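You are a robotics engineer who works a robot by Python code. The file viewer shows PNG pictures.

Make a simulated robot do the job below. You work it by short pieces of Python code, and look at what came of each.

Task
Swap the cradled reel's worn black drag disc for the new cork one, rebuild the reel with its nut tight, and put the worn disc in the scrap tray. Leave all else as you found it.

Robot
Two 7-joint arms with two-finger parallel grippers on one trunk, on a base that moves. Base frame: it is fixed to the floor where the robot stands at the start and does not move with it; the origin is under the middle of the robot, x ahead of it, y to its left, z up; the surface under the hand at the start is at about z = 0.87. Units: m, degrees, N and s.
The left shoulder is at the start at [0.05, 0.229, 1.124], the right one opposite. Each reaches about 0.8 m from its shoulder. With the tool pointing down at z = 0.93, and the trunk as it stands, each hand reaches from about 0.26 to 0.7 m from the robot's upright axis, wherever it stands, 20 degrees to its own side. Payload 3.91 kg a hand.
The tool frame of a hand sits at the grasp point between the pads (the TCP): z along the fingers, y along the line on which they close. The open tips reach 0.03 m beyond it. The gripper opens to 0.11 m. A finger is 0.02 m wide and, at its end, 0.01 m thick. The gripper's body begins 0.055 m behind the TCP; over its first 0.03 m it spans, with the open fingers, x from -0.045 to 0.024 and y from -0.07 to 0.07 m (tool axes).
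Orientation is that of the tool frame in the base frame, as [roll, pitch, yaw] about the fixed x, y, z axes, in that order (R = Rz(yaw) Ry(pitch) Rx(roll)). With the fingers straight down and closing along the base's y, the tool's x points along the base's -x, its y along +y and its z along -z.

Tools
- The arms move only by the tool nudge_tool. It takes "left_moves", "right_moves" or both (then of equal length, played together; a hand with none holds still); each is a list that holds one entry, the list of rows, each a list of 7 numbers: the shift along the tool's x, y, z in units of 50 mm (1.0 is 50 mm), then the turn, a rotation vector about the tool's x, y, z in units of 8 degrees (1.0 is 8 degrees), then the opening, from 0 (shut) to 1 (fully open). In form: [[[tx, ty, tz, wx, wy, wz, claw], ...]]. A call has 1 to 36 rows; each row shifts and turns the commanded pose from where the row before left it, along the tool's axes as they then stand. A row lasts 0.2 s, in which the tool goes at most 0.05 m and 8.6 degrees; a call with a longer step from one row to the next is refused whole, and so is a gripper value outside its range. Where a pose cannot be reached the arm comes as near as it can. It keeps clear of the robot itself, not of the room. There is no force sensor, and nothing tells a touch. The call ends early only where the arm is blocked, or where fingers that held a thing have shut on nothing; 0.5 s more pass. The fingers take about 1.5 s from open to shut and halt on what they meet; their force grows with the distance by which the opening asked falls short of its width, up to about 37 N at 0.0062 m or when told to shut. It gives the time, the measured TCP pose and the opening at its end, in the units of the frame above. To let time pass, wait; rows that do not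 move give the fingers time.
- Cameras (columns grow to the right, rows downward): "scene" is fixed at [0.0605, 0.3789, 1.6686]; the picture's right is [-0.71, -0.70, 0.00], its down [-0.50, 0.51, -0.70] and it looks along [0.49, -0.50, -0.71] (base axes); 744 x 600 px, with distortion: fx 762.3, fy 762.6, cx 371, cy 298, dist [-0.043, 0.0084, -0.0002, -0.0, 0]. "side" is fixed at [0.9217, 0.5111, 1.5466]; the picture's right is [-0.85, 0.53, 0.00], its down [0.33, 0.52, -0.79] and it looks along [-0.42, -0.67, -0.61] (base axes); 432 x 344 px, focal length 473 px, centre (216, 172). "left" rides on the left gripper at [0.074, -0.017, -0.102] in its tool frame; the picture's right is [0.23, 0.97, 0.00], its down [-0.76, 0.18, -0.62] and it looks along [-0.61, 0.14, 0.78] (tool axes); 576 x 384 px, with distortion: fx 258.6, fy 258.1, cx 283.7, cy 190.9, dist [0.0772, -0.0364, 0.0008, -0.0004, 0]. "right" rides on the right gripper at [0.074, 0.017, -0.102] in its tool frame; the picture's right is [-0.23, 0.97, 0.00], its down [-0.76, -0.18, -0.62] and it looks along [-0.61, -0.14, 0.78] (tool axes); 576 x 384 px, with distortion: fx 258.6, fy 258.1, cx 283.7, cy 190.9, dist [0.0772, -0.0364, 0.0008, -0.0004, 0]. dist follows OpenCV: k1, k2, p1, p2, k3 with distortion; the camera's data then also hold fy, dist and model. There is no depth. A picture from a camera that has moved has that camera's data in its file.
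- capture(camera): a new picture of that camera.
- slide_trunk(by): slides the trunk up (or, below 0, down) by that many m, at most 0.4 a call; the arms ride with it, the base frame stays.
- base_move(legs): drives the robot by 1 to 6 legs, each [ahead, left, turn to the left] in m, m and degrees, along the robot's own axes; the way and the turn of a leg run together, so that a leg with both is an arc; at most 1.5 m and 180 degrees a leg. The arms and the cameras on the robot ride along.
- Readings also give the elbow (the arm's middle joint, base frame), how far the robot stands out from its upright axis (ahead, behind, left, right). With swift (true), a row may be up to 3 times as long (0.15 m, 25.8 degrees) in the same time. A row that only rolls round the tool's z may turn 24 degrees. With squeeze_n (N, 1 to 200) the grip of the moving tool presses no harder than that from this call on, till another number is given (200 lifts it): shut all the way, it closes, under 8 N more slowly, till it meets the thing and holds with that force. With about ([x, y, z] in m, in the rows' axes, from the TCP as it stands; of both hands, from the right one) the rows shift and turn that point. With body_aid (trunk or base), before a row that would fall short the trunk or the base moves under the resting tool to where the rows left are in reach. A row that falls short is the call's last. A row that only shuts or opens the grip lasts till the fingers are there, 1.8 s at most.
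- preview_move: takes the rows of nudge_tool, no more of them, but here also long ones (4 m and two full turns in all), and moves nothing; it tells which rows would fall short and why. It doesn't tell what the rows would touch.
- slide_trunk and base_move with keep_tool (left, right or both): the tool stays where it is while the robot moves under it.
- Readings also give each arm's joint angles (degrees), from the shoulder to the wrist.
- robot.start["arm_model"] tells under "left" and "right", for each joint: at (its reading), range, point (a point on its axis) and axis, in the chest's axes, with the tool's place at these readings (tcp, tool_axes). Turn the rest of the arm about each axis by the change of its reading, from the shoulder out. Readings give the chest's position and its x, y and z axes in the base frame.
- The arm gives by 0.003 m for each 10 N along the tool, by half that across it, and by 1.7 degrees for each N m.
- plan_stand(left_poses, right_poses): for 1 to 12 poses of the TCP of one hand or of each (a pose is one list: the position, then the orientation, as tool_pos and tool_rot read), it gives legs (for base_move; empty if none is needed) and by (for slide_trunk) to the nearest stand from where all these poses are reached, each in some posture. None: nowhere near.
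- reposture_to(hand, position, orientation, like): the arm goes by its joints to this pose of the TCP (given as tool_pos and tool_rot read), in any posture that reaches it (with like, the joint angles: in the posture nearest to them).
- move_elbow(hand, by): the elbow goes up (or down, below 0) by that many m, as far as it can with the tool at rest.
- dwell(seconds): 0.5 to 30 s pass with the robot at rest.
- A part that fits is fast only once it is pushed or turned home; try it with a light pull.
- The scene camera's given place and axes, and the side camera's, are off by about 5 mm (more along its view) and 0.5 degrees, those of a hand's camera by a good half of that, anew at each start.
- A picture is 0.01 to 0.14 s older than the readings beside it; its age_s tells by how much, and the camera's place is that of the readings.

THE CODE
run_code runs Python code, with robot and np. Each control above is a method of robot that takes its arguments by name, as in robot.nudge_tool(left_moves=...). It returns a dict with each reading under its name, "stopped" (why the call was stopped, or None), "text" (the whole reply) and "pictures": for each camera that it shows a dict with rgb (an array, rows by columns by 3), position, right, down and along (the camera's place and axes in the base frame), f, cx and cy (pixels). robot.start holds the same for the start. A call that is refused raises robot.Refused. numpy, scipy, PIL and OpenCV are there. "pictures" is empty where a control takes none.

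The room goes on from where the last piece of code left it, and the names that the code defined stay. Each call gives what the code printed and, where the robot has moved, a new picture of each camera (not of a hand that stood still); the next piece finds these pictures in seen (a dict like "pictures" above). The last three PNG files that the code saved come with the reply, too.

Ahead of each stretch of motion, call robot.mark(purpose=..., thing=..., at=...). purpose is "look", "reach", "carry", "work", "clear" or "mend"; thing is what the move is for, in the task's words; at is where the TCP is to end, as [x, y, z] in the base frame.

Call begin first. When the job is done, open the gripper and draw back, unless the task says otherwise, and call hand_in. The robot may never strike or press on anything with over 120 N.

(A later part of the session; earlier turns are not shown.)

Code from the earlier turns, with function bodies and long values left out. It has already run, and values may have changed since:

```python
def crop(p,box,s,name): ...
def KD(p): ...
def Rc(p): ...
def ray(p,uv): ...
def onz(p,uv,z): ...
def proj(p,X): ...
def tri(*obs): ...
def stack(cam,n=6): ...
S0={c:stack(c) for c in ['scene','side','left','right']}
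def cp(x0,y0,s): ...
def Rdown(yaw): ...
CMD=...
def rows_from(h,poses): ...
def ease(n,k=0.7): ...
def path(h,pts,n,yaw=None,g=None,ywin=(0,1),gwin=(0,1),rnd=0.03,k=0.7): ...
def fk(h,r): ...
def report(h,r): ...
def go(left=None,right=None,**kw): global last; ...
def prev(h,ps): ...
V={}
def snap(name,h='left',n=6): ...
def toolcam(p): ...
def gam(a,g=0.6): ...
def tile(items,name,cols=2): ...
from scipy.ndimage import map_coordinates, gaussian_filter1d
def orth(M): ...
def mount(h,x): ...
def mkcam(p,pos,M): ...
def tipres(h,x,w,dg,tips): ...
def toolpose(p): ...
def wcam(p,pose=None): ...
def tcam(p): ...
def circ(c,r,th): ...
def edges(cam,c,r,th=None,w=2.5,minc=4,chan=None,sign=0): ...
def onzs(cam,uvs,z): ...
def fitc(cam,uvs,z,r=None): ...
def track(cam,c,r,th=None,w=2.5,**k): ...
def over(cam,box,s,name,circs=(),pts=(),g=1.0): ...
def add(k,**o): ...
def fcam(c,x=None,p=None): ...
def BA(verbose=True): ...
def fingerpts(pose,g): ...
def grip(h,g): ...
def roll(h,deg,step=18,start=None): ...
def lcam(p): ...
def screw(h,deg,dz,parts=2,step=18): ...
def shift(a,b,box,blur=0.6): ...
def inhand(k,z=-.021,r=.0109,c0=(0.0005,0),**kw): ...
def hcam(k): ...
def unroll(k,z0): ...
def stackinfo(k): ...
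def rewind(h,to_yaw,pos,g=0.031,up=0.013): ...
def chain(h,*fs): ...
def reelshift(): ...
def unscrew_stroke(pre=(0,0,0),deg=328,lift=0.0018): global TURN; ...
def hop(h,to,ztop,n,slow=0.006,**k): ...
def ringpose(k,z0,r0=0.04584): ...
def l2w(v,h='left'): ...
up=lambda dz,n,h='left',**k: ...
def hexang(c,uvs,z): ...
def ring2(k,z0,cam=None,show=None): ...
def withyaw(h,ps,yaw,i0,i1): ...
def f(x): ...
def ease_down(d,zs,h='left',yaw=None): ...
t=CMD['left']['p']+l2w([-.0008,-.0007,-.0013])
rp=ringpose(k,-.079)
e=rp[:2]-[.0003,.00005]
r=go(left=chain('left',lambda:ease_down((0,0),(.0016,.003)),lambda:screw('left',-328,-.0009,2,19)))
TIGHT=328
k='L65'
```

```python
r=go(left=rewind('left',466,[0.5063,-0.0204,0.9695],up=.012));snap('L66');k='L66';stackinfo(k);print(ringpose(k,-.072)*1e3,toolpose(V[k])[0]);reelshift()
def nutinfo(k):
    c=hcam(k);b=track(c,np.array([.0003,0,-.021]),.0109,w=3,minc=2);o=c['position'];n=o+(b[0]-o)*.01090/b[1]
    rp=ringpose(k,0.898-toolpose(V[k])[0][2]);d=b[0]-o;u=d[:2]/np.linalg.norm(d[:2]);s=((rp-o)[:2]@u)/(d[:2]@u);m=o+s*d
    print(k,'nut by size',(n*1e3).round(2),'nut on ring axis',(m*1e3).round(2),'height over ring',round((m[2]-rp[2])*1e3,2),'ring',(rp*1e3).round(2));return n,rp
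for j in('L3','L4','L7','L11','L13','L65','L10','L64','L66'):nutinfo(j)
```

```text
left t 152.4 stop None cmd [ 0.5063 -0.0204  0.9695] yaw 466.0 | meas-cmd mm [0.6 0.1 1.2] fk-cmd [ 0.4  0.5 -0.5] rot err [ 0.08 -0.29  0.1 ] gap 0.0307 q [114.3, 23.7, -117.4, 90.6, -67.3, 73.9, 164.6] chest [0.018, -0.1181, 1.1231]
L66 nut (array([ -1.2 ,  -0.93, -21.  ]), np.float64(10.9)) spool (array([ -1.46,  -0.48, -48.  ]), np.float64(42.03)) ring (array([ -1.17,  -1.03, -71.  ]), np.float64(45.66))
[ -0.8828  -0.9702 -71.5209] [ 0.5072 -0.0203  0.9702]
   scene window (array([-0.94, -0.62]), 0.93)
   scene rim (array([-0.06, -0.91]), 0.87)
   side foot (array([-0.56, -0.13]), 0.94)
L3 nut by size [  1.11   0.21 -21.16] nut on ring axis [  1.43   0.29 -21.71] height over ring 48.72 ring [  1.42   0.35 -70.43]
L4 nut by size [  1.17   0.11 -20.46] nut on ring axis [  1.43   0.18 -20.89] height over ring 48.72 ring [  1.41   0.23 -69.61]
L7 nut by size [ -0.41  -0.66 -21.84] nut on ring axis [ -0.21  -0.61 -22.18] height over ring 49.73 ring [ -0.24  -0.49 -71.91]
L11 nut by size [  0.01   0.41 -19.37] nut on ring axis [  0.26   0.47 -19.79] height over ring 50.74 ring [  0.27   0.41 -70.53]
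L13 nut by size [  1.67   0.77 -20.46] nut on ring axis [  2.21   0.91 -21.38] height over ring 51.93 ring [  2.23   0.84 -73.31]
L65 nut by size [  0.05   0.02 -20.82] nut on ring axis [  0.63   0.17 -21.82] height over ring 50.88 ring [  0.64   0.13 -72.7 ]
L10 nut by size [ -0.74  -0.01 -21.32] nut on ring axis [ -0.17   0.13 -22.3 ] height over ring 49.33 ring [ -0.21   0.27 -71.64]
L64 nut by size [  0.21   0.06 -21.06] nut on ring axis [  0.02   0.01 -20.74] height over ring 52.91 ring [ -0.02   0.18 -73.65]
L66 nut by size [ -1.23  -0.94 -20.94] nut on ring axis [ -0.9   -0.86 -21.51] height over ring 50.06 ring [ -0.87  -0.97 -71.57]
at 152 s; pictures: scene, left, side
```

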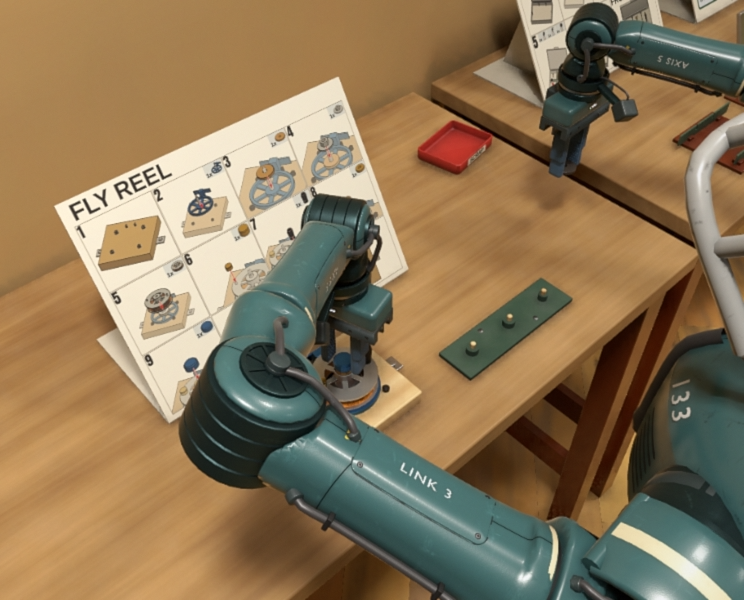

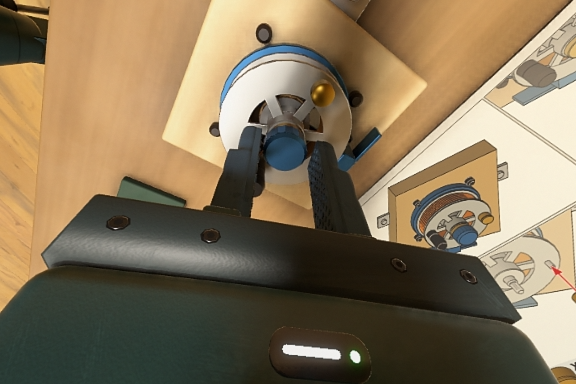

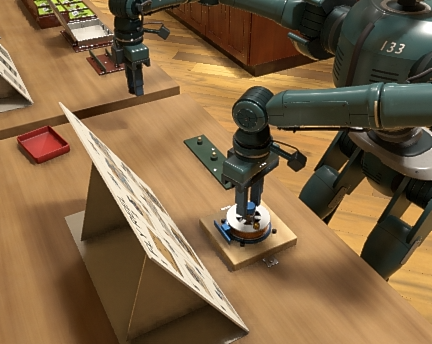

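```python
def regrip(n,gain=.8,zt=-.0212):
    c=CMD['left'];p0=c['p']+l2w([(n[0]-.0001)*gain,n[1]*gain,np.clip((n[2]-zt)*gain,-.001,.001)])
    return [(p0,c['R'],c['g']),(p0,c['R'],0)]
n,rp=nutinfo('L66')
r=go(left=chain('left',lambda:regrip(n),lambda:screw('left',-328,-.0014,2,20)));snap('L67');TIGHT+=328;nutinfo('L67');reelshift()
tile([(gam(V[j]['rgb'],.8),(240,90,330,190),5.2) for j in('L3','L7','L67')]+[(gam(V[j]['rgb'],.7),(328,346,364,388),12.4) for j in('sc3','sc11','sc')],'c.png',3)
pc=CMD['left']['p']
r=go(left=rewind('left',466,[pc[0],pc[1],0.9686],up=.012));snap('L68');nutinfo('L68')
```

```text
L66 nut by size [ -1.23  -0.94 -20.94] nut on ring axis [ -0.9   -0.86 -21.51] height over ring 50.06 ring [ -0.87  -0.97 -71.57]
left t 157.3 stop None cmd [ 0.5053 -0.0196  0.9683] yaw 138.0 | meas-cmd mm [1.4 0.6 1. ] fk-cmd [ 0.1  1.7 -0.2] rot err [-0.06 -0.22  0.  ] gap 0.0241 q [98.0, 28.4, -94.7, 91.1, -83.1, 88.9, -159.3] chest [0.018, -0.1181, 1.1233]
L67 nut by size [ -0.52  -0.05 -20.34] nut on ring axis [  0.01   0.09 -21.27] height over ring 50.46 ring [  0.02   0.04 -71.72]
   scene window (array([-0.81,  0.46]), 0.96)
   scene rim (array([-0.51,  0.5 ]), 0.95)
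   side foot (array([-0.17, -0.2 ]), 0.94)
left t 162.1 stop None cmd [ 0.5053 -0.0196  0.9686] yaw 466.0 | meas-cmd mm [0.9 0.9 0.1] fk-cmd [-0.6  0.8  0. ] rot err [ 0.08 -0.29  0.1 ] gap 0.0309 q [116.0, 23.3, -119.7, 91.3, -65.7, 72.2, 164.2] chest [0.018, -0.1181, 1.1229]
L68 nut by size [ -0.27   0.5  -20.95] nut on ring axis [  0.12   0.6  -21.63] height over ring 49.34 ring [  0.14   0.54 -70.97]
at 162 s; pictures: scene, side, c.png
```

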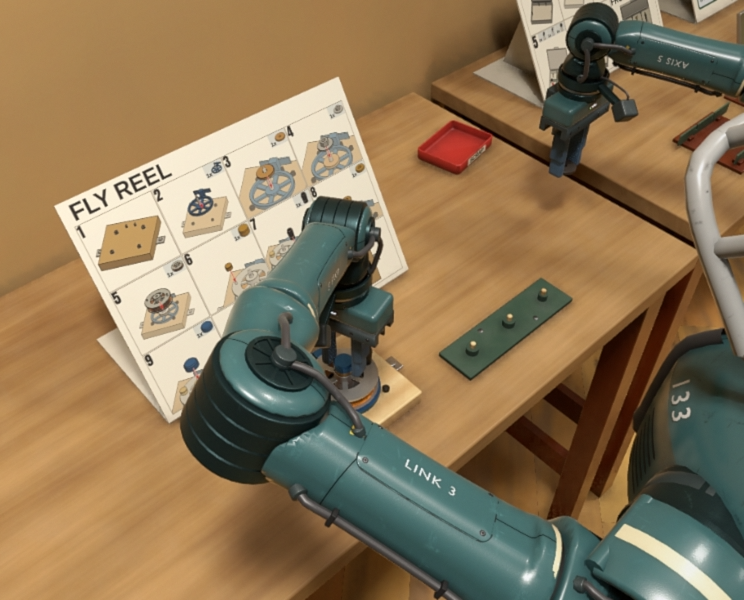

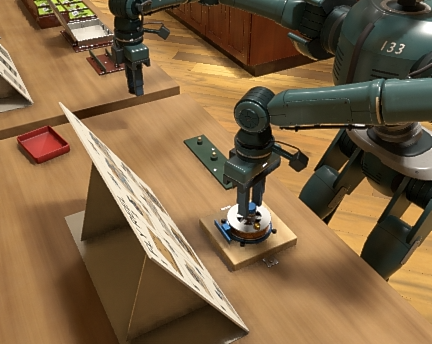

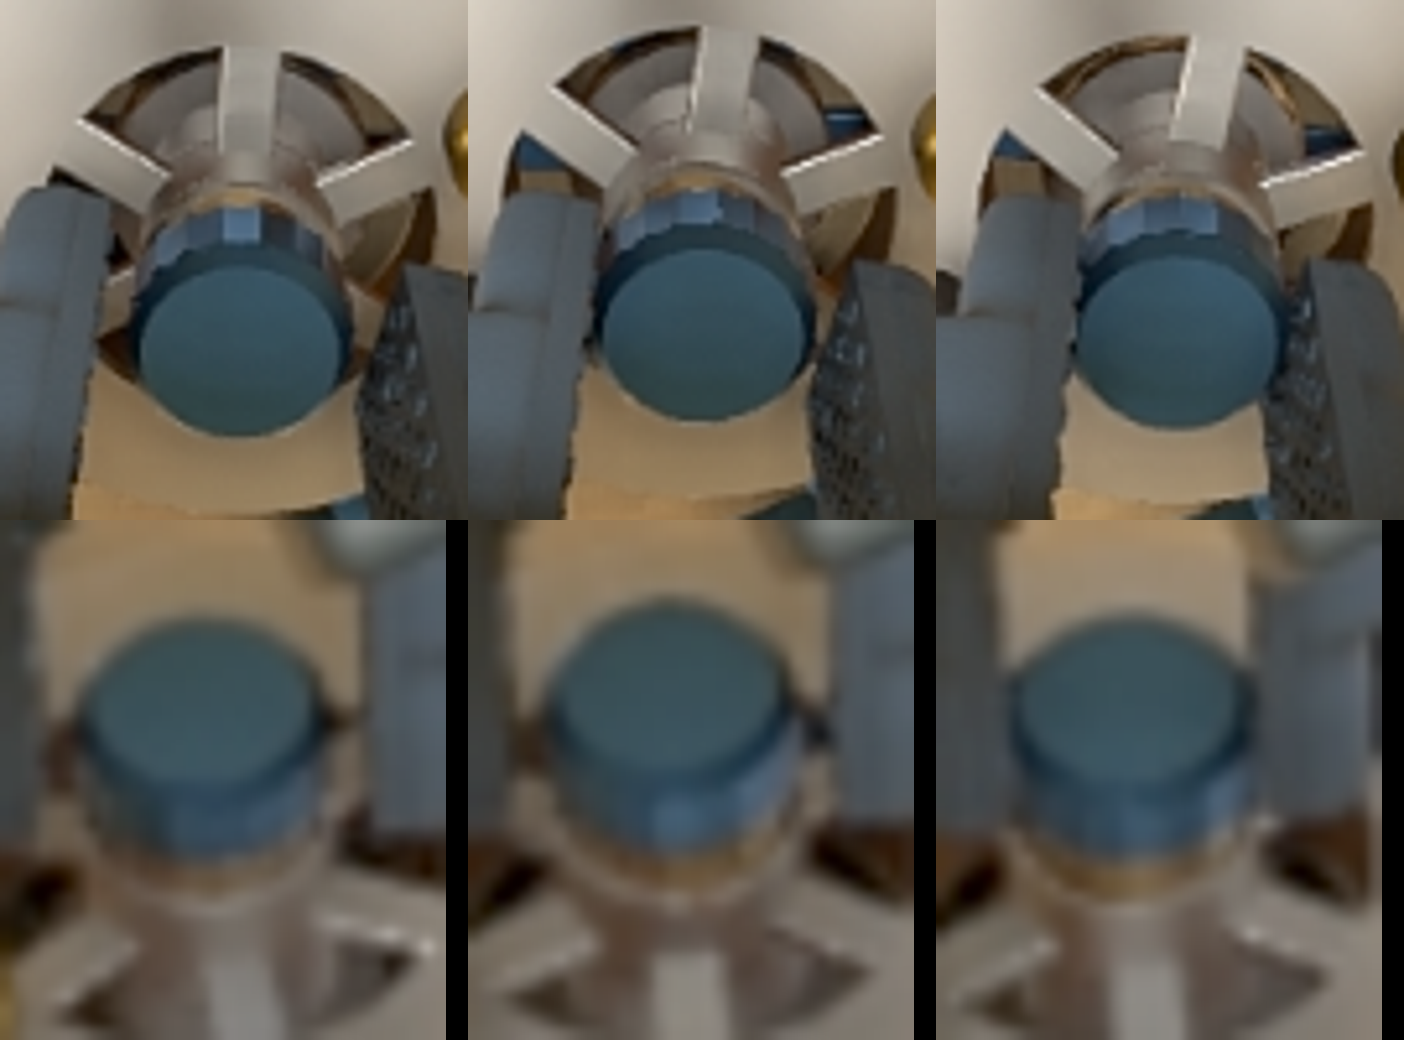

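```python
n,rp=nutinfo('L68')
r=go(left=chain('left',lambda:regrip(n,.6),lambda:screw('left',-328,-.0013,2,20)),squeeze_n=25);snap('L69');TIGHT+=328;nutinfo('L69');reelshift();V['sc69']=V['sc']
tile([(gam(V[j]['rgb'],.6),(256,112,318,180),7.5) for j in('L3','L68','L69')]+[(gam(V[j]['rgb'],.7),(328,346,364,388),12.4) for j in('sc3','sc11','sc')],'c.png',3)
```

```text
L68 nut by size [ -0.27   0.5  -20.95] nut on ring axis [  0.12   0.6  -21.63] height over ring 49.34 ring [  0.14   0.54 -70.97]
left t 167.0 stop None cmd [ 0.5055 -0.0193  0.9675] yaw 138.0 | meas-cmd mm [0.9 1.5 0.8] fk-cmd [-0.9  0.8 -0.1] rot err [-0.21 -0.08 -0.1 ] gap 0.0237 q [98.8, 28.4, -95.9, 91.3, -82.3, 87.9, -159.4] chest [0.0179, -0.1181, 1.1231]
L69 nut by size [ -0.22   0.01 -20.61] nut on ring axis [  0.15   0.1  -21.27] height over ring 49.48 ring [  0.14   0.14 -70.75]
   scene window (array([-0.5 ,  0.56]), 0.94)
   scene rim (array([-0.28,  0.74]), 0.97)
   side foot (array([ 0.02, -0.34]), 0.94)
at 167 s; pictures: scene, left, side, c.png
```

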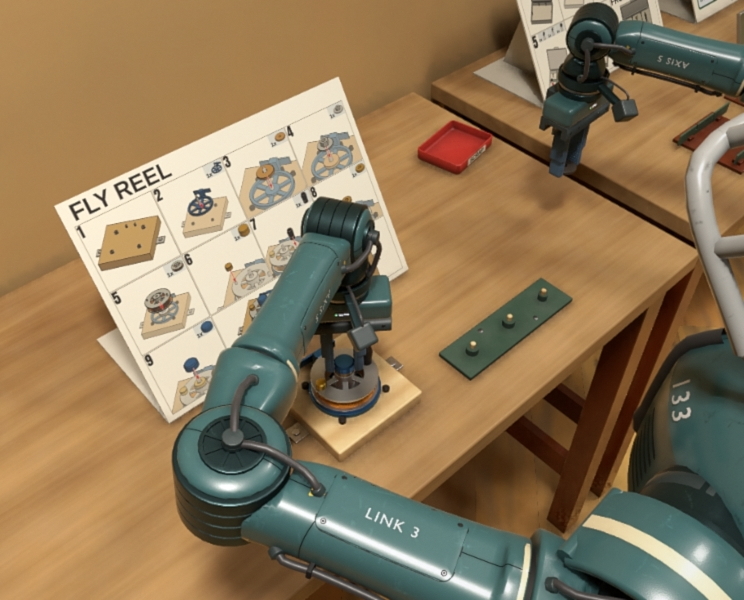

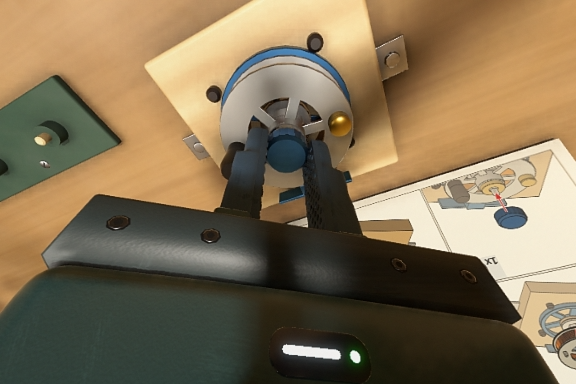

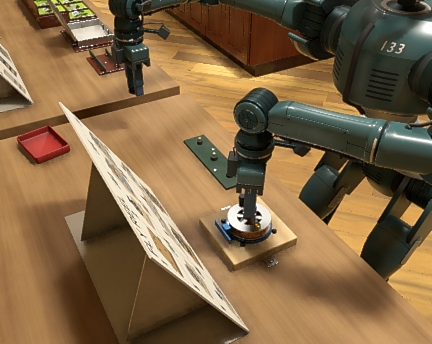

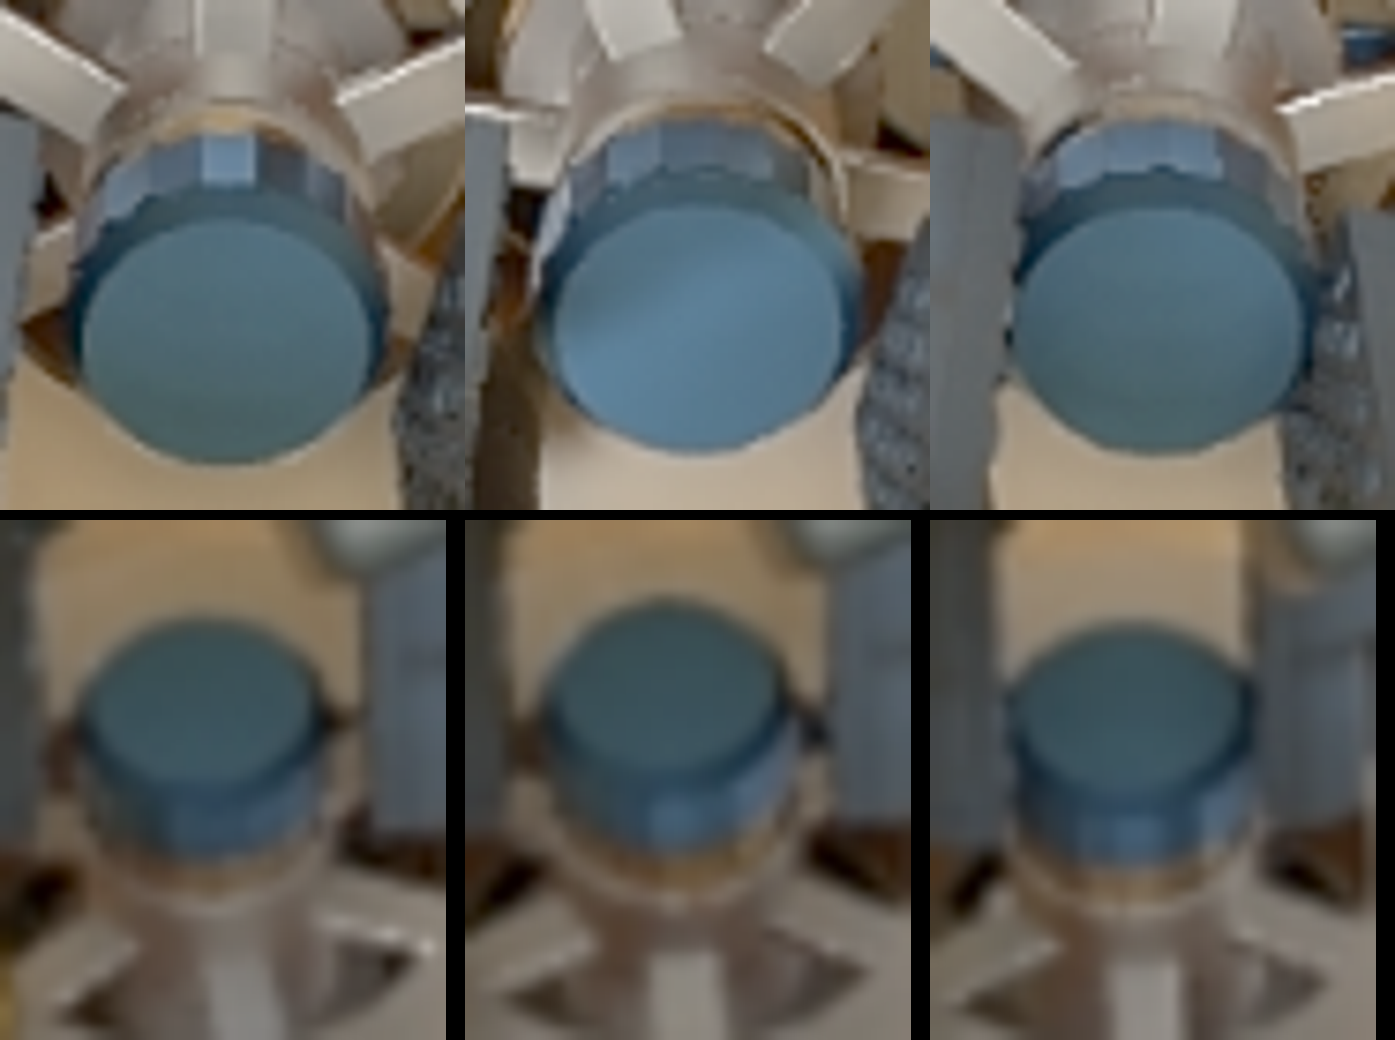

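```python
pc=CMD['left']['p']
r=go(left=rewind('left',466,[pc[0],pc[1],0.9678],up=.012));snap('L70');n,rp=nutinfo('L70')
def facet(k):
    """phase (deg, mod 18) of the nut's facets in the hand"""
    c=hcam(k);b=track(c,np.array([.0003,0,-.021]),.0109,w=3,minc=2);a=194+np.arange(-45,45,.25);pr=0
    for dz in np.arange(.0055,.0095,.0005):
        uv=proj(c,circ(b[0]-[0,0,dz],.0124,np.radians(a)));pr=pr+map_coordinates(c['rgb'][...,2].astype(float),[uv[:,1],uv[:,0]],order=1)
    g=np.abs(gaussian_filter1d(pr,3,order=1));z=(g*np.exp(2j*np.pi*a/18)).sum();return round(np.angle(z)/2/np.pi*18,1),round(abs(z)/g.sum(),2)
for j in('L3','L4','L5','L6','L7','L8','L10','L66','L67','L68','L69','L70'):print(j,facet(j),end='; ')
print()
r=go(left=chain('left',lambda:regrip(n,.6),lambda:screw('left',-105,-.0007,1,16)));snap('L71');TIGHT+=105;nutinfo('L71');reelshift();print(facet('L71'))
tile([(gam(V[j]['rgb'],.6),(256,112,318,180),7.5) for j in('L70','L71')],'c.png',2)
```

```text
left t 171.9 stop None cmd [ 0.5055 -0.0193  0.9678] yaw 466.0 | meas-cmd mm [ 1.1  0.2 -0.3] fk-cmd [ 0.   0.4 -1.5] rot err [-0.07 -0.12 -0.1 ] gap 0.0309 q [117.3, 22.3, -122.2, 91.0, -63.7, 70.4, 163.1] chest [0.018, -0.1181, 1.123]
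L70 nut by size [ -0.69  -0.56 -19.25] nut on ring axis [ -0.45  -0.5  -19.65] height over ring 48.26 ring [ -0.47  -0.42 -67.91]
L3 (np.float64(3.2), np.float64(0.54)); L4 (np.float64(4.7), np.float64(0.48)); L5 (np.float64(7.4), np.float64(0.51)); L6 (np.float64(6.0), np.float64(0.56)); L7 (np.float64(5.5), np.float64(0.42)); L8 (np.float64(4.4), np.float64(0.55)); L10 (np.float64(4.8), np.float64(0.57)); L66 (np.float64(-5.9), np.float64(0.51)); L67 (np.float64(-6.0), np.float64(0.43)); L68 (np.float64(8.6), np.float64(0.36)); L69 (np.float64(-6.2), np.float64(0.34)); L70 (np.float64(8.3), np.float64(0.41)); 
left t 174.9 stop None cmd [ 0.5051 -0.0189  0.9681] yaw 361.0 | meas-cmd mm [ 0.6  1.6 -1.2] fk-cmd [ 0.1  1.2 -1.5] rot err [0.  0.  0.4] gap 0.0237 q [109.4, 26.1, -110.7, 91.1, -72.5, 78.3, 61.6] chest [0.018, -0.1181, 1.1229]
L71 nut by size [  0.03  -0.   -20.22] nut on ring axis [  0.63   0.15 -21.26] height over ring 51.04 ring [  0.66   0.01 -72.3 ]
   scene window (array([-1.03,  0.52]), 0.95)
   scene rim (array([-0.61,  0.6 ]), 0.96)
   side foot (array([-0.14, -0.24]), 0.92)
(np.float64(3.7), np.float64(0.35))
at 175 s; pictures: scene, left, side, c.png
```

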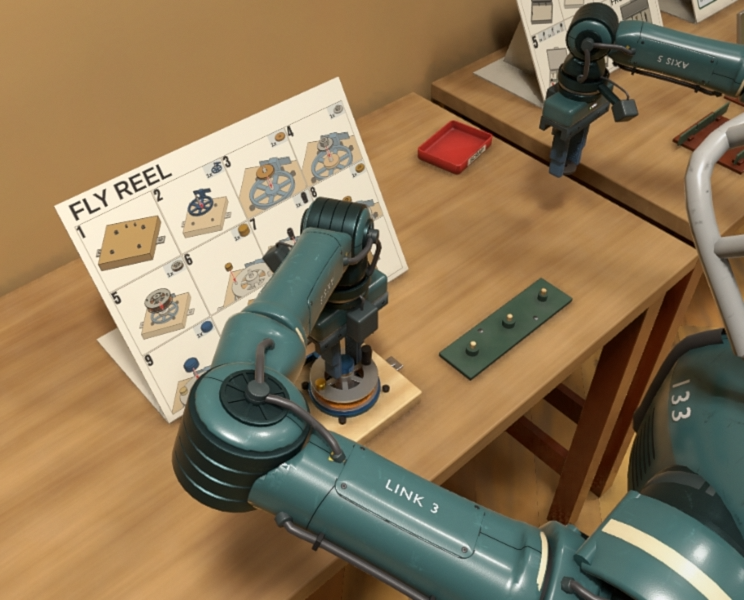

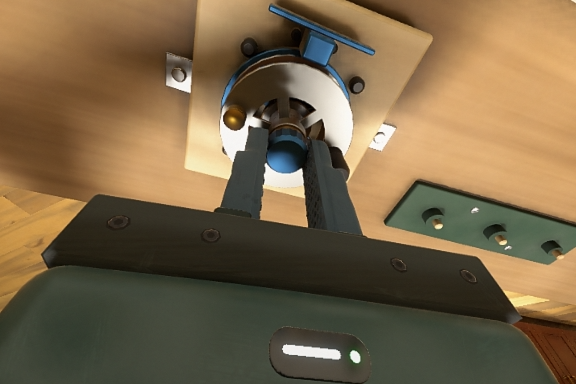

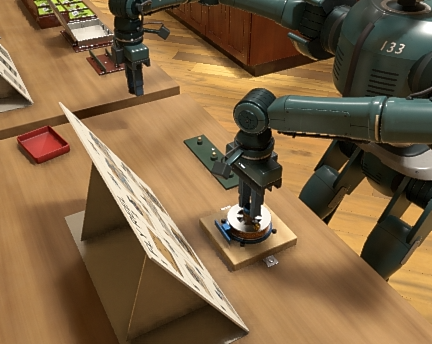

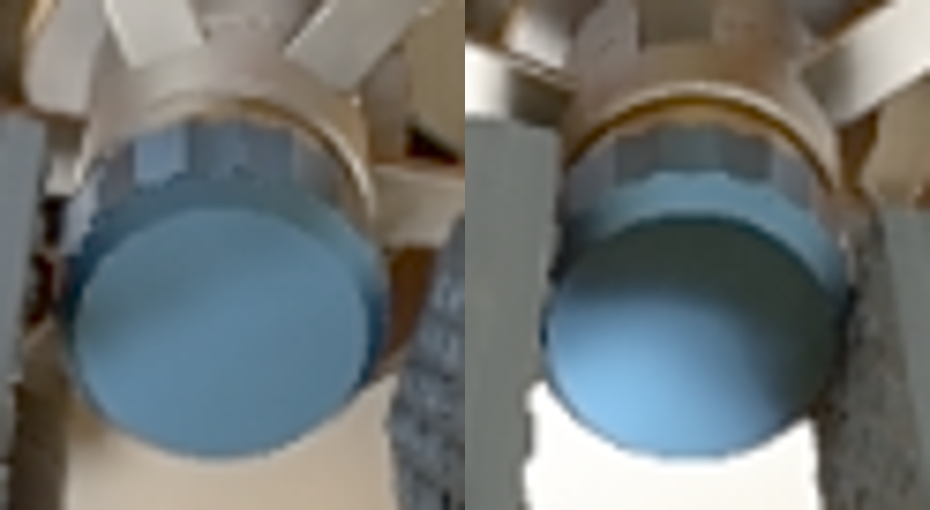

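```python
V['sd71']=V['sd'];V['sc71']=V['sc']
r=go(left=roll('left',-27,9));snap('L72');TIGHT+=27;nutinfo('L72');reelshift();print(facet('L72'))
tile([(gam(V[j]['rgb'],.6),(256,112,318,180),7.5) for j in('L70','L71','L72')]+[(gam(V[j]['rgb'],.7),(200,0,386,186),2.5) for j in('L70','L71','L72')],'c.png',3)
```

```text
left t 176.4 stop None cmd [ 0.5051 -0.0189  0.9681] yaw 334.0 | meas-cmd mm [ 0.8  1.6 -0.9] fk-cmd [ 0.6  0.6 -0.6] rot err [ 0.  -0.   0.4] gap 0.0246 q [107.5, 26.6, -107.9, 90.9, -74.3, 80.2, 35.2] chest [0.018, -0.1181, 1.1229]
L72 nut by size [  0.45   0.   -20.76] nut on ring axis [  0.84   0.09 -21.41] height over ring 48.56 ring [  0.87  -0.05 -69.97]
   scene window (array([-1.04,  0.71]), 0.97)
   scene rim (array([-0.67,  0.74]), 0.96)
   side foot (array([-0.1 , -0.26]), 0.93)
(np.float64(0.7), np.float64(0.44))
at 176 s; pictures: scene, left, side, c.png
```

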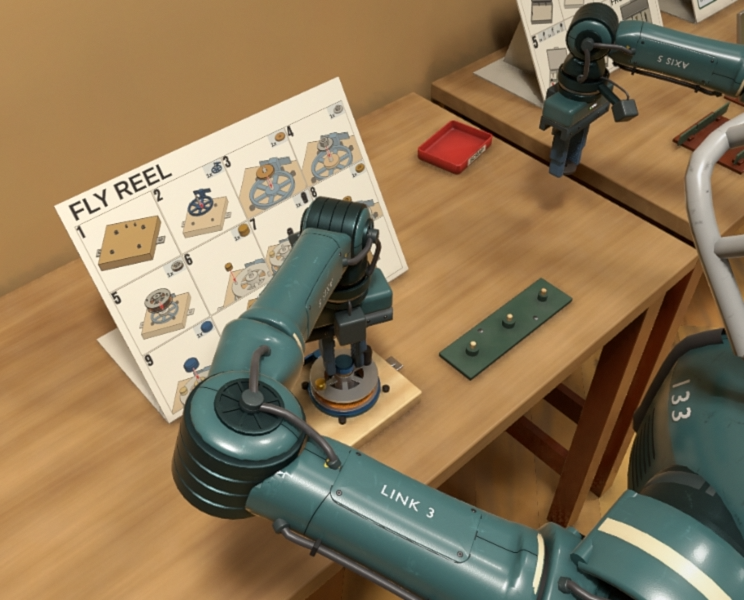

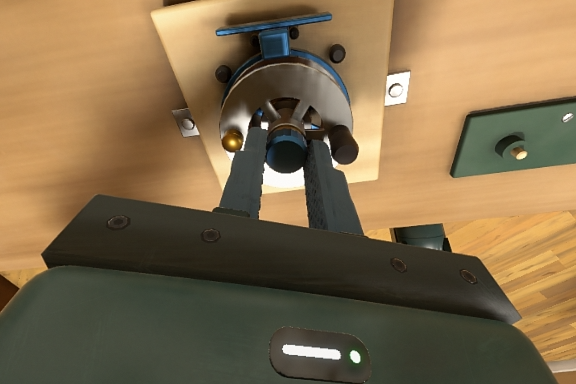

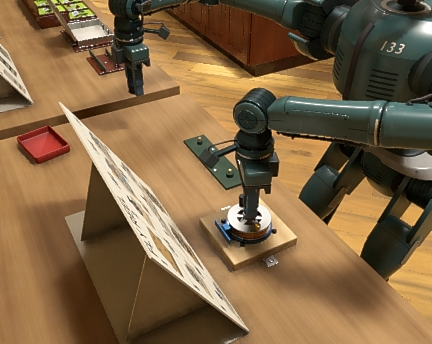

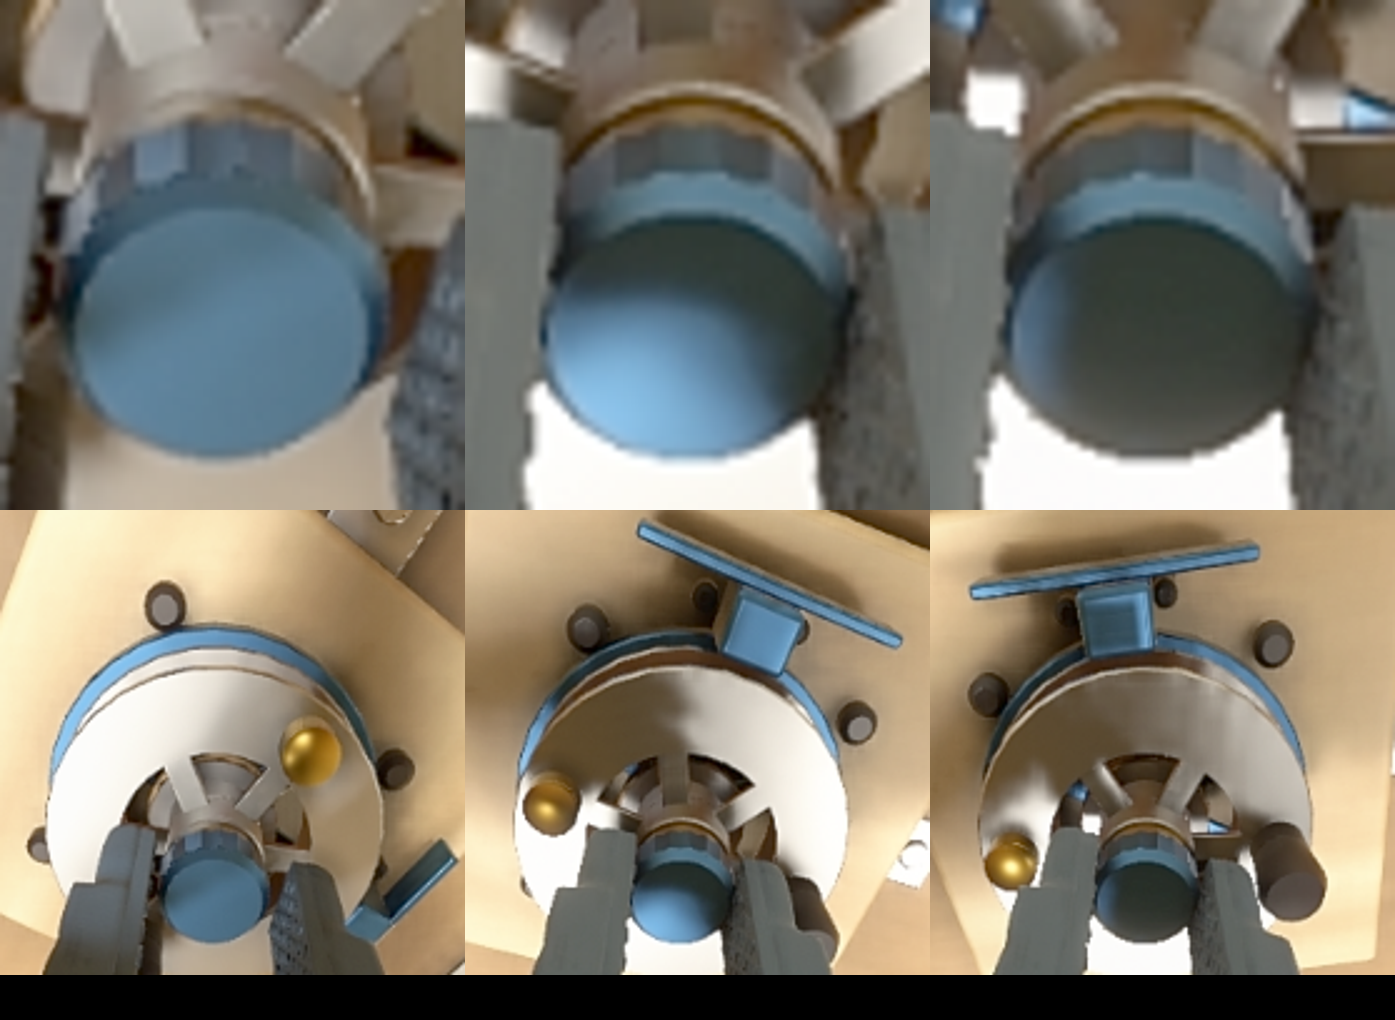

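```python
V['sd72']=V['sd'];V['sc72']=V['sc']
r=go(left=grip('left',0)+roll('left',-27,8),squeeze_n=200);snap('L73');TIGHT+=27;nutinfo('L73');reelshift();print(facet('L72'),facet('L73'))
V['sd73']=V['sd'];V['sc73']=V['sc']
tile([(gam(V[j]['rgb'],.6),(256,112,318,180),7.5) for j in('L71','L72','L73')]+[(gam(V[j]['rgb'],.6),(328,346,364,388),12.4) for j in('sc3','sc72','sc73')],'c.png',3)
```

```text
left t 177.9 stop None cmd [ 0.5051 -0.0189  0.9681] yaw 307.0 | meas-cmd mm [ 0.1  2.  -0.9] fk-cmd [-0.5  1.5 -0.7] rot err [-0.08 -0.06  0.2 ] gap 0.0236 q [106.5, 27.1, -106.6, 91.3, -75.4, 81.0, 8.4] chest [0.018, -0.118, 1.1237]
L73 nut by size [ -0.63  -0.15 -20.12] nut on ring axis [ -0.12  -0.03 -21.01] height over ring 49.49 ring [ -0.1   -0.09 -70.5 ]
   scene window (array([-1.08,  0.84]), 0.95)
   scene rim (array([-0.64,  0.75]), 0.96)
   side foot (array([-0.12, -0.26]), 0.94)
(np.float64(0.7), np.float64(0.44)) (np.float64(7.7), np.float64(0.41))
at 178 s; pictures: scene, left, side, c.png
```

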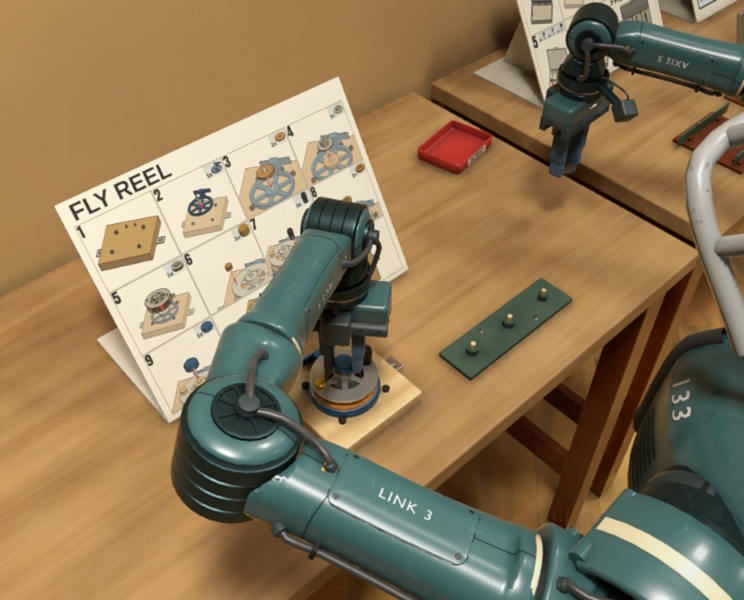

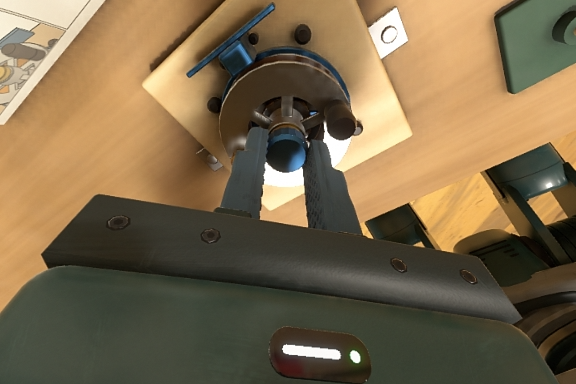

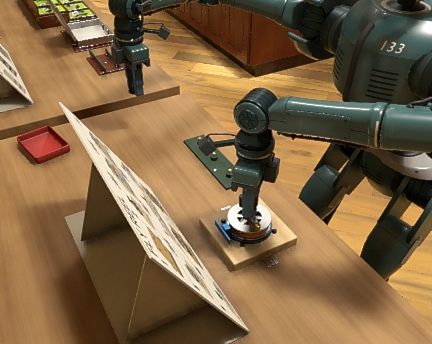

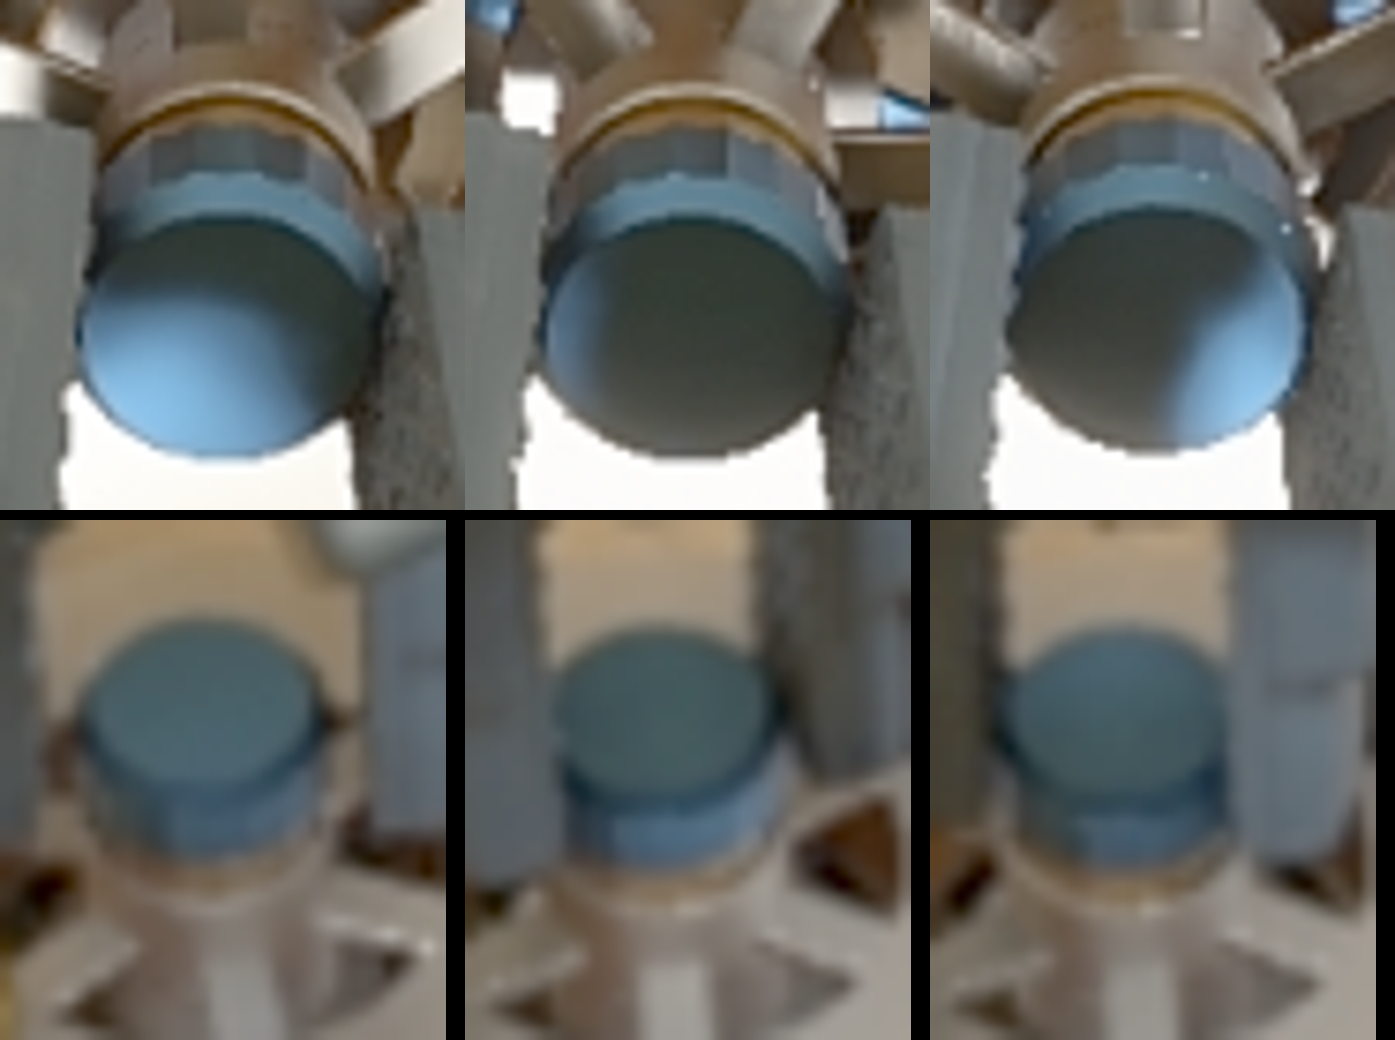

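```python
def wphase(k): return (facet(k)[0]+V[k]['r']['left_tool_rot'][2])%18
prevk='L73'
r=go(left=roll('left',-13,7));snap('L74');TIGHT+=13;reelshift();V['sc74']=V['sc']
print([ (k,facet(k),round(wphase(k),1),V[k]['r']['left_finger_gap']) for k in('L71','L72','L73','L74')])
tile([(gam(V[j]['rgb'],.6),(256,112,318,180),7.5) for j in('L72','L73','L74')]+[(gam(V[j]['rgb'],.6),(328,346,364,388),12.4) for j in('sc72','sc73','sc74')],'c.png',3)
```

```text
left t 178.9 stop None cmd [ 0.5051 -0.0189  0.9681] yaw 294.0 | meas-cmd mm [0.5 1.9 0.9] fk-cmd [-0.6  1.6 -0.2] rot err [ 0.04 -0.09  0.9 ] gap 0.0239 q [105.8, 27.3, -105.5, 91.4, -76.2, 81.8, -3.7] chest [0.0181, -0.118, 1.1237]
   scene window (array([-1.05,  0.84]), 0.96)
   scene rim (array([-0.68,  0.76]), 0.97)
   side foot (array([-0.08, -0.28]), 0.93)
[('L71', (np.float64(3.7), np.float64(0.35)), np.float64(5.1), 0.0237), ('L72', (np.float64(0.7), np.float64(0.44)), np.float64(11.1), 0.0246), ('L73', (np.float64(7.7), np.float64(0.41)), np.float64(8.9), 0.0236), ('L74', (np.float64(2.7), np.float64(0.44)), np.float64(9.6), 0.0239)]
at 179 s; pictures: scene, left, side, c.png
```

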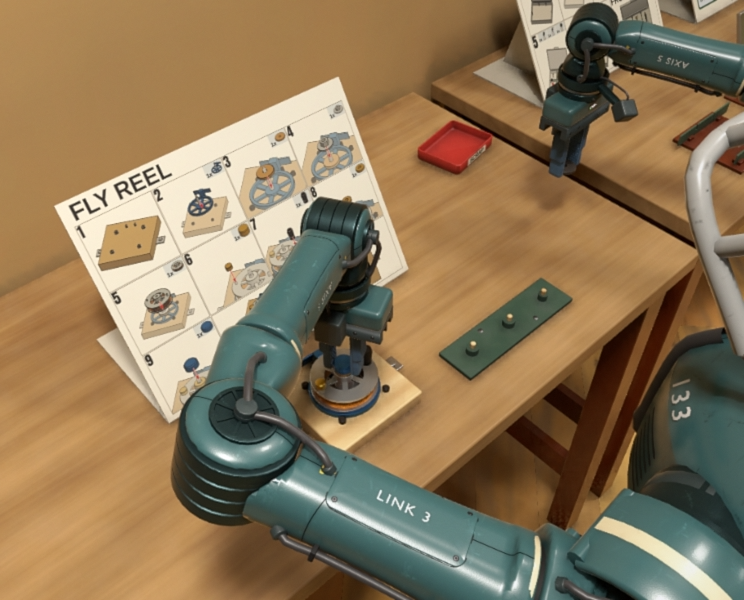

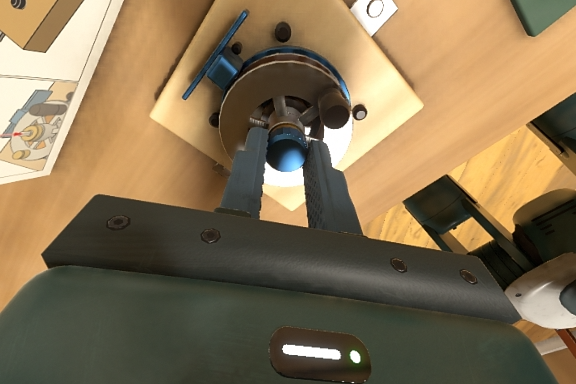

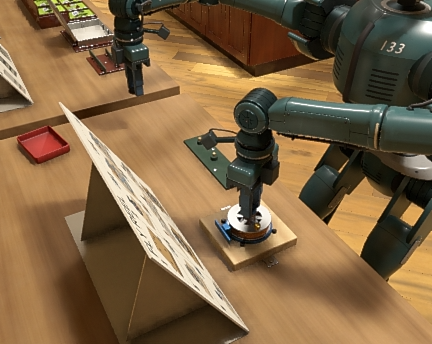

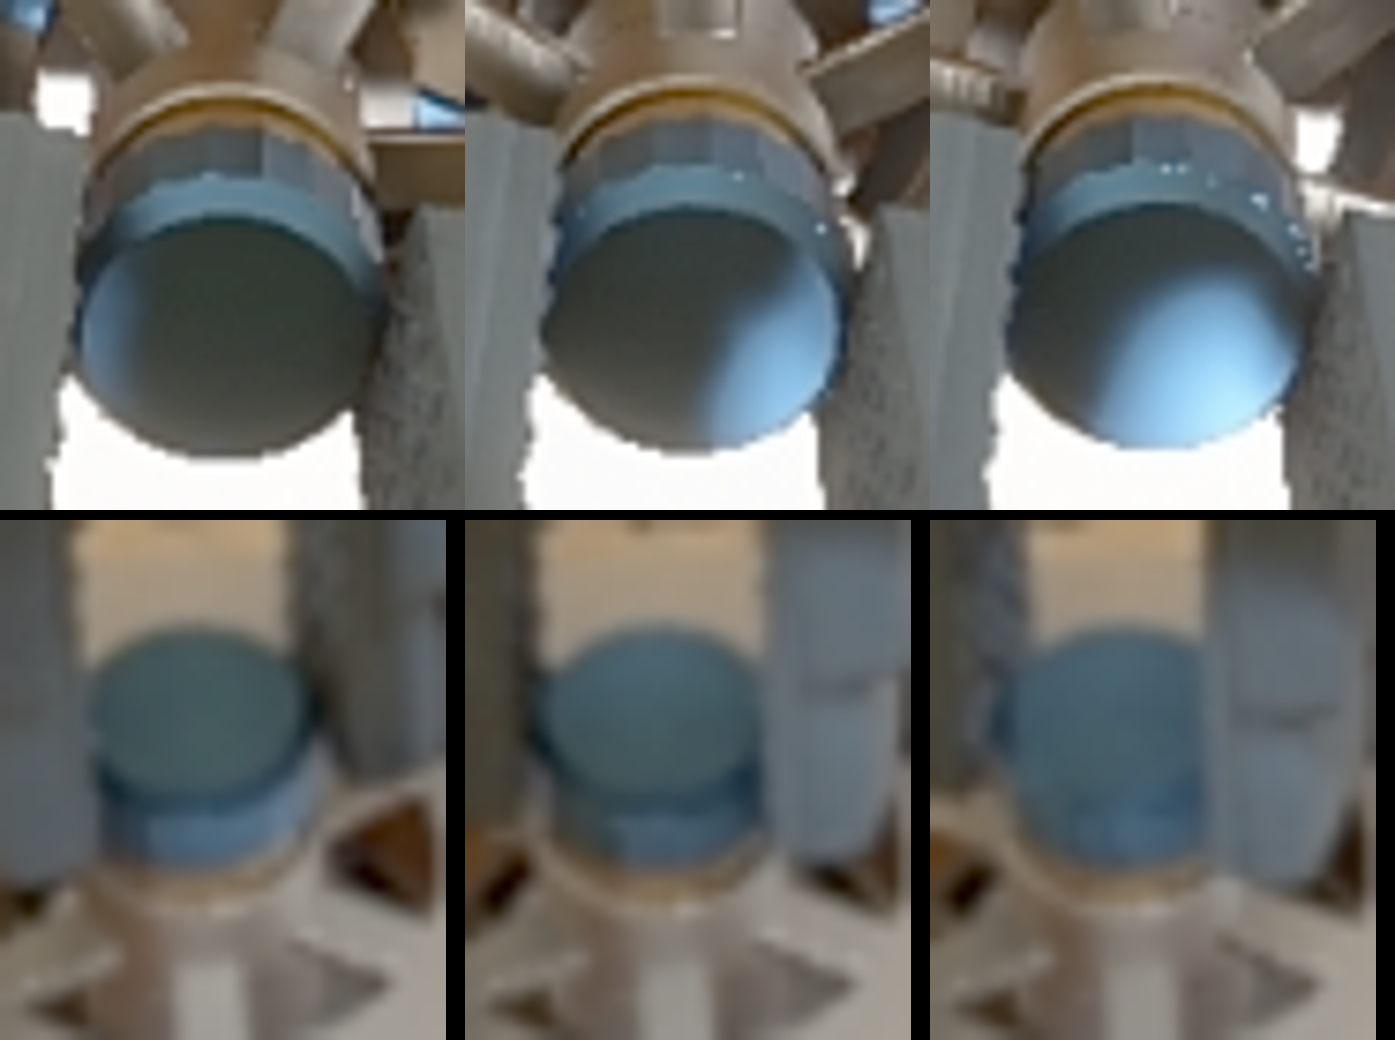

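```python
c0=CMD['left']['p'].copy()
r=go(left=path('left',[c0+[0,0,.003]],2,yaw=294.7));snap('L75');reelshift()
for k in('L74','L75'):stackinfo(k);print(toolpose(V[k])[0])
r=go(left=path('left',[c0+[0,0,-.0003]],2));snap('L76');reelshift();stackinfo('L76');print(toolpose(V['L76'])[0],wphase('L76'))
# the tray, from the calibrated fixed cameras
q=cp(400,100,10);crop(S0['side'],(10,118,78,170),16,'a.png')
for z in(.89,.895):print([onz(fcam('scene'),q(*a),z)[:2] for a in((183,485),(527,200),(925,352),(575,660))])
print(robot.plan_stand(right_poses=[[0.765,-0.54,0.905,180,0,180],[0.765,-0.54,0.98,180,0,180]]))
```

```text
left t 179.5 stop None cmd [ 0.5051 -0.0189  0.9711] yaw 294.7 | meas-cmd mm [ 0.5  1.8 -2.1] fk-cmd [ 0.5  2.5 -2.8] rot err [ 0.18 -0.14  0.5 ] gap 0.0242 q [105.8, 27.3, -105.5, 91.5, -76.2, 81.8, -3.3] chest [0.0198, -0.1168, 1.1246]
   scene window (array([-1.01,  0.84]), 0.96)
   scene rim (array([-0.66,  0.78]), 0.97)
   side foot (array([-0.09, -0.29]), 0.93)
L74 nut (array([ -0.39,  -0.11, -21.  ]), np.float64(10.95)) spool (array([ -0.53,   0.05, -48.  ]), np.float64(42.31)) ring (array([ -0.12,  -0.25, -71.  ]), np.float64(46.11))
[ 0.505  -0.017   0.9684]
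L75 nut (array([ -0.45,  -0.12, -21.  ]), np.float64(10.92)) spool (array([ -0.67,   0.08, -48.  ]), np.float64(42.25)) ring (array([ -0.17,  -0.12, -71.  ]), np.float64(46.11))
[ 0.5055 -0.0169  0.9687]
left t 179.9 stop None cmd [ 0.5051 -0.0189  0.9678] yaw 294.7 | meas-cmd mm [0.5 1.6 1.2] fk-cmd [-0.2  0.9  1.2] rot err [ 0.22 -0.23  0.5 ] gap 0.0242 q [105.8, 27.1, -105.5, 91.2, -76.3, 81.9, -3.3] chest [0.0178, -0.1183, 1.1247]
   scene window (array([-1.  ,  0.71]), 0.95)
   scene rim (array([-0.66,  0.71]), 0.96)
   side foot (array([-0.11, -0.29]), 0.94)
L76 nut (array([ -0.45,  -0.13, -21.  ]), np.float64(10.93)) spool (array([ -0.66,   0.08, -48.  ]), np.float64(42.25)) ring (array([ -0.14,  -0.16, -71.  ]), np.float64(46.17))
[ 0.5053 -0.0175  0.9689] 10.300000000000004
[array([ 0.7953, -0.4783]), array([ 0.8109, -0.5905]), array([ 0.7275, -0.603 ]), array([ 0.7124, -0.487 ])]
[array([ 0.7906, -0.4728]), array([ 0.8061, -0.5843]), array([ 0.7232, -0.5967]), array([ 0.7083, -0.4815])]
{'stopped': None, 'text': 'legs: [[0.15, -0.075, 0.0], [0.0, 0.0, 15.0]]\nby: 0.0', 'legs': [[0.15, -0.075, 0.0], [0.0, 0.0, 15.0]], 'by': 0.0, 'pictures': {}}
at 180 s; pictures: scene, side, a.png
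```

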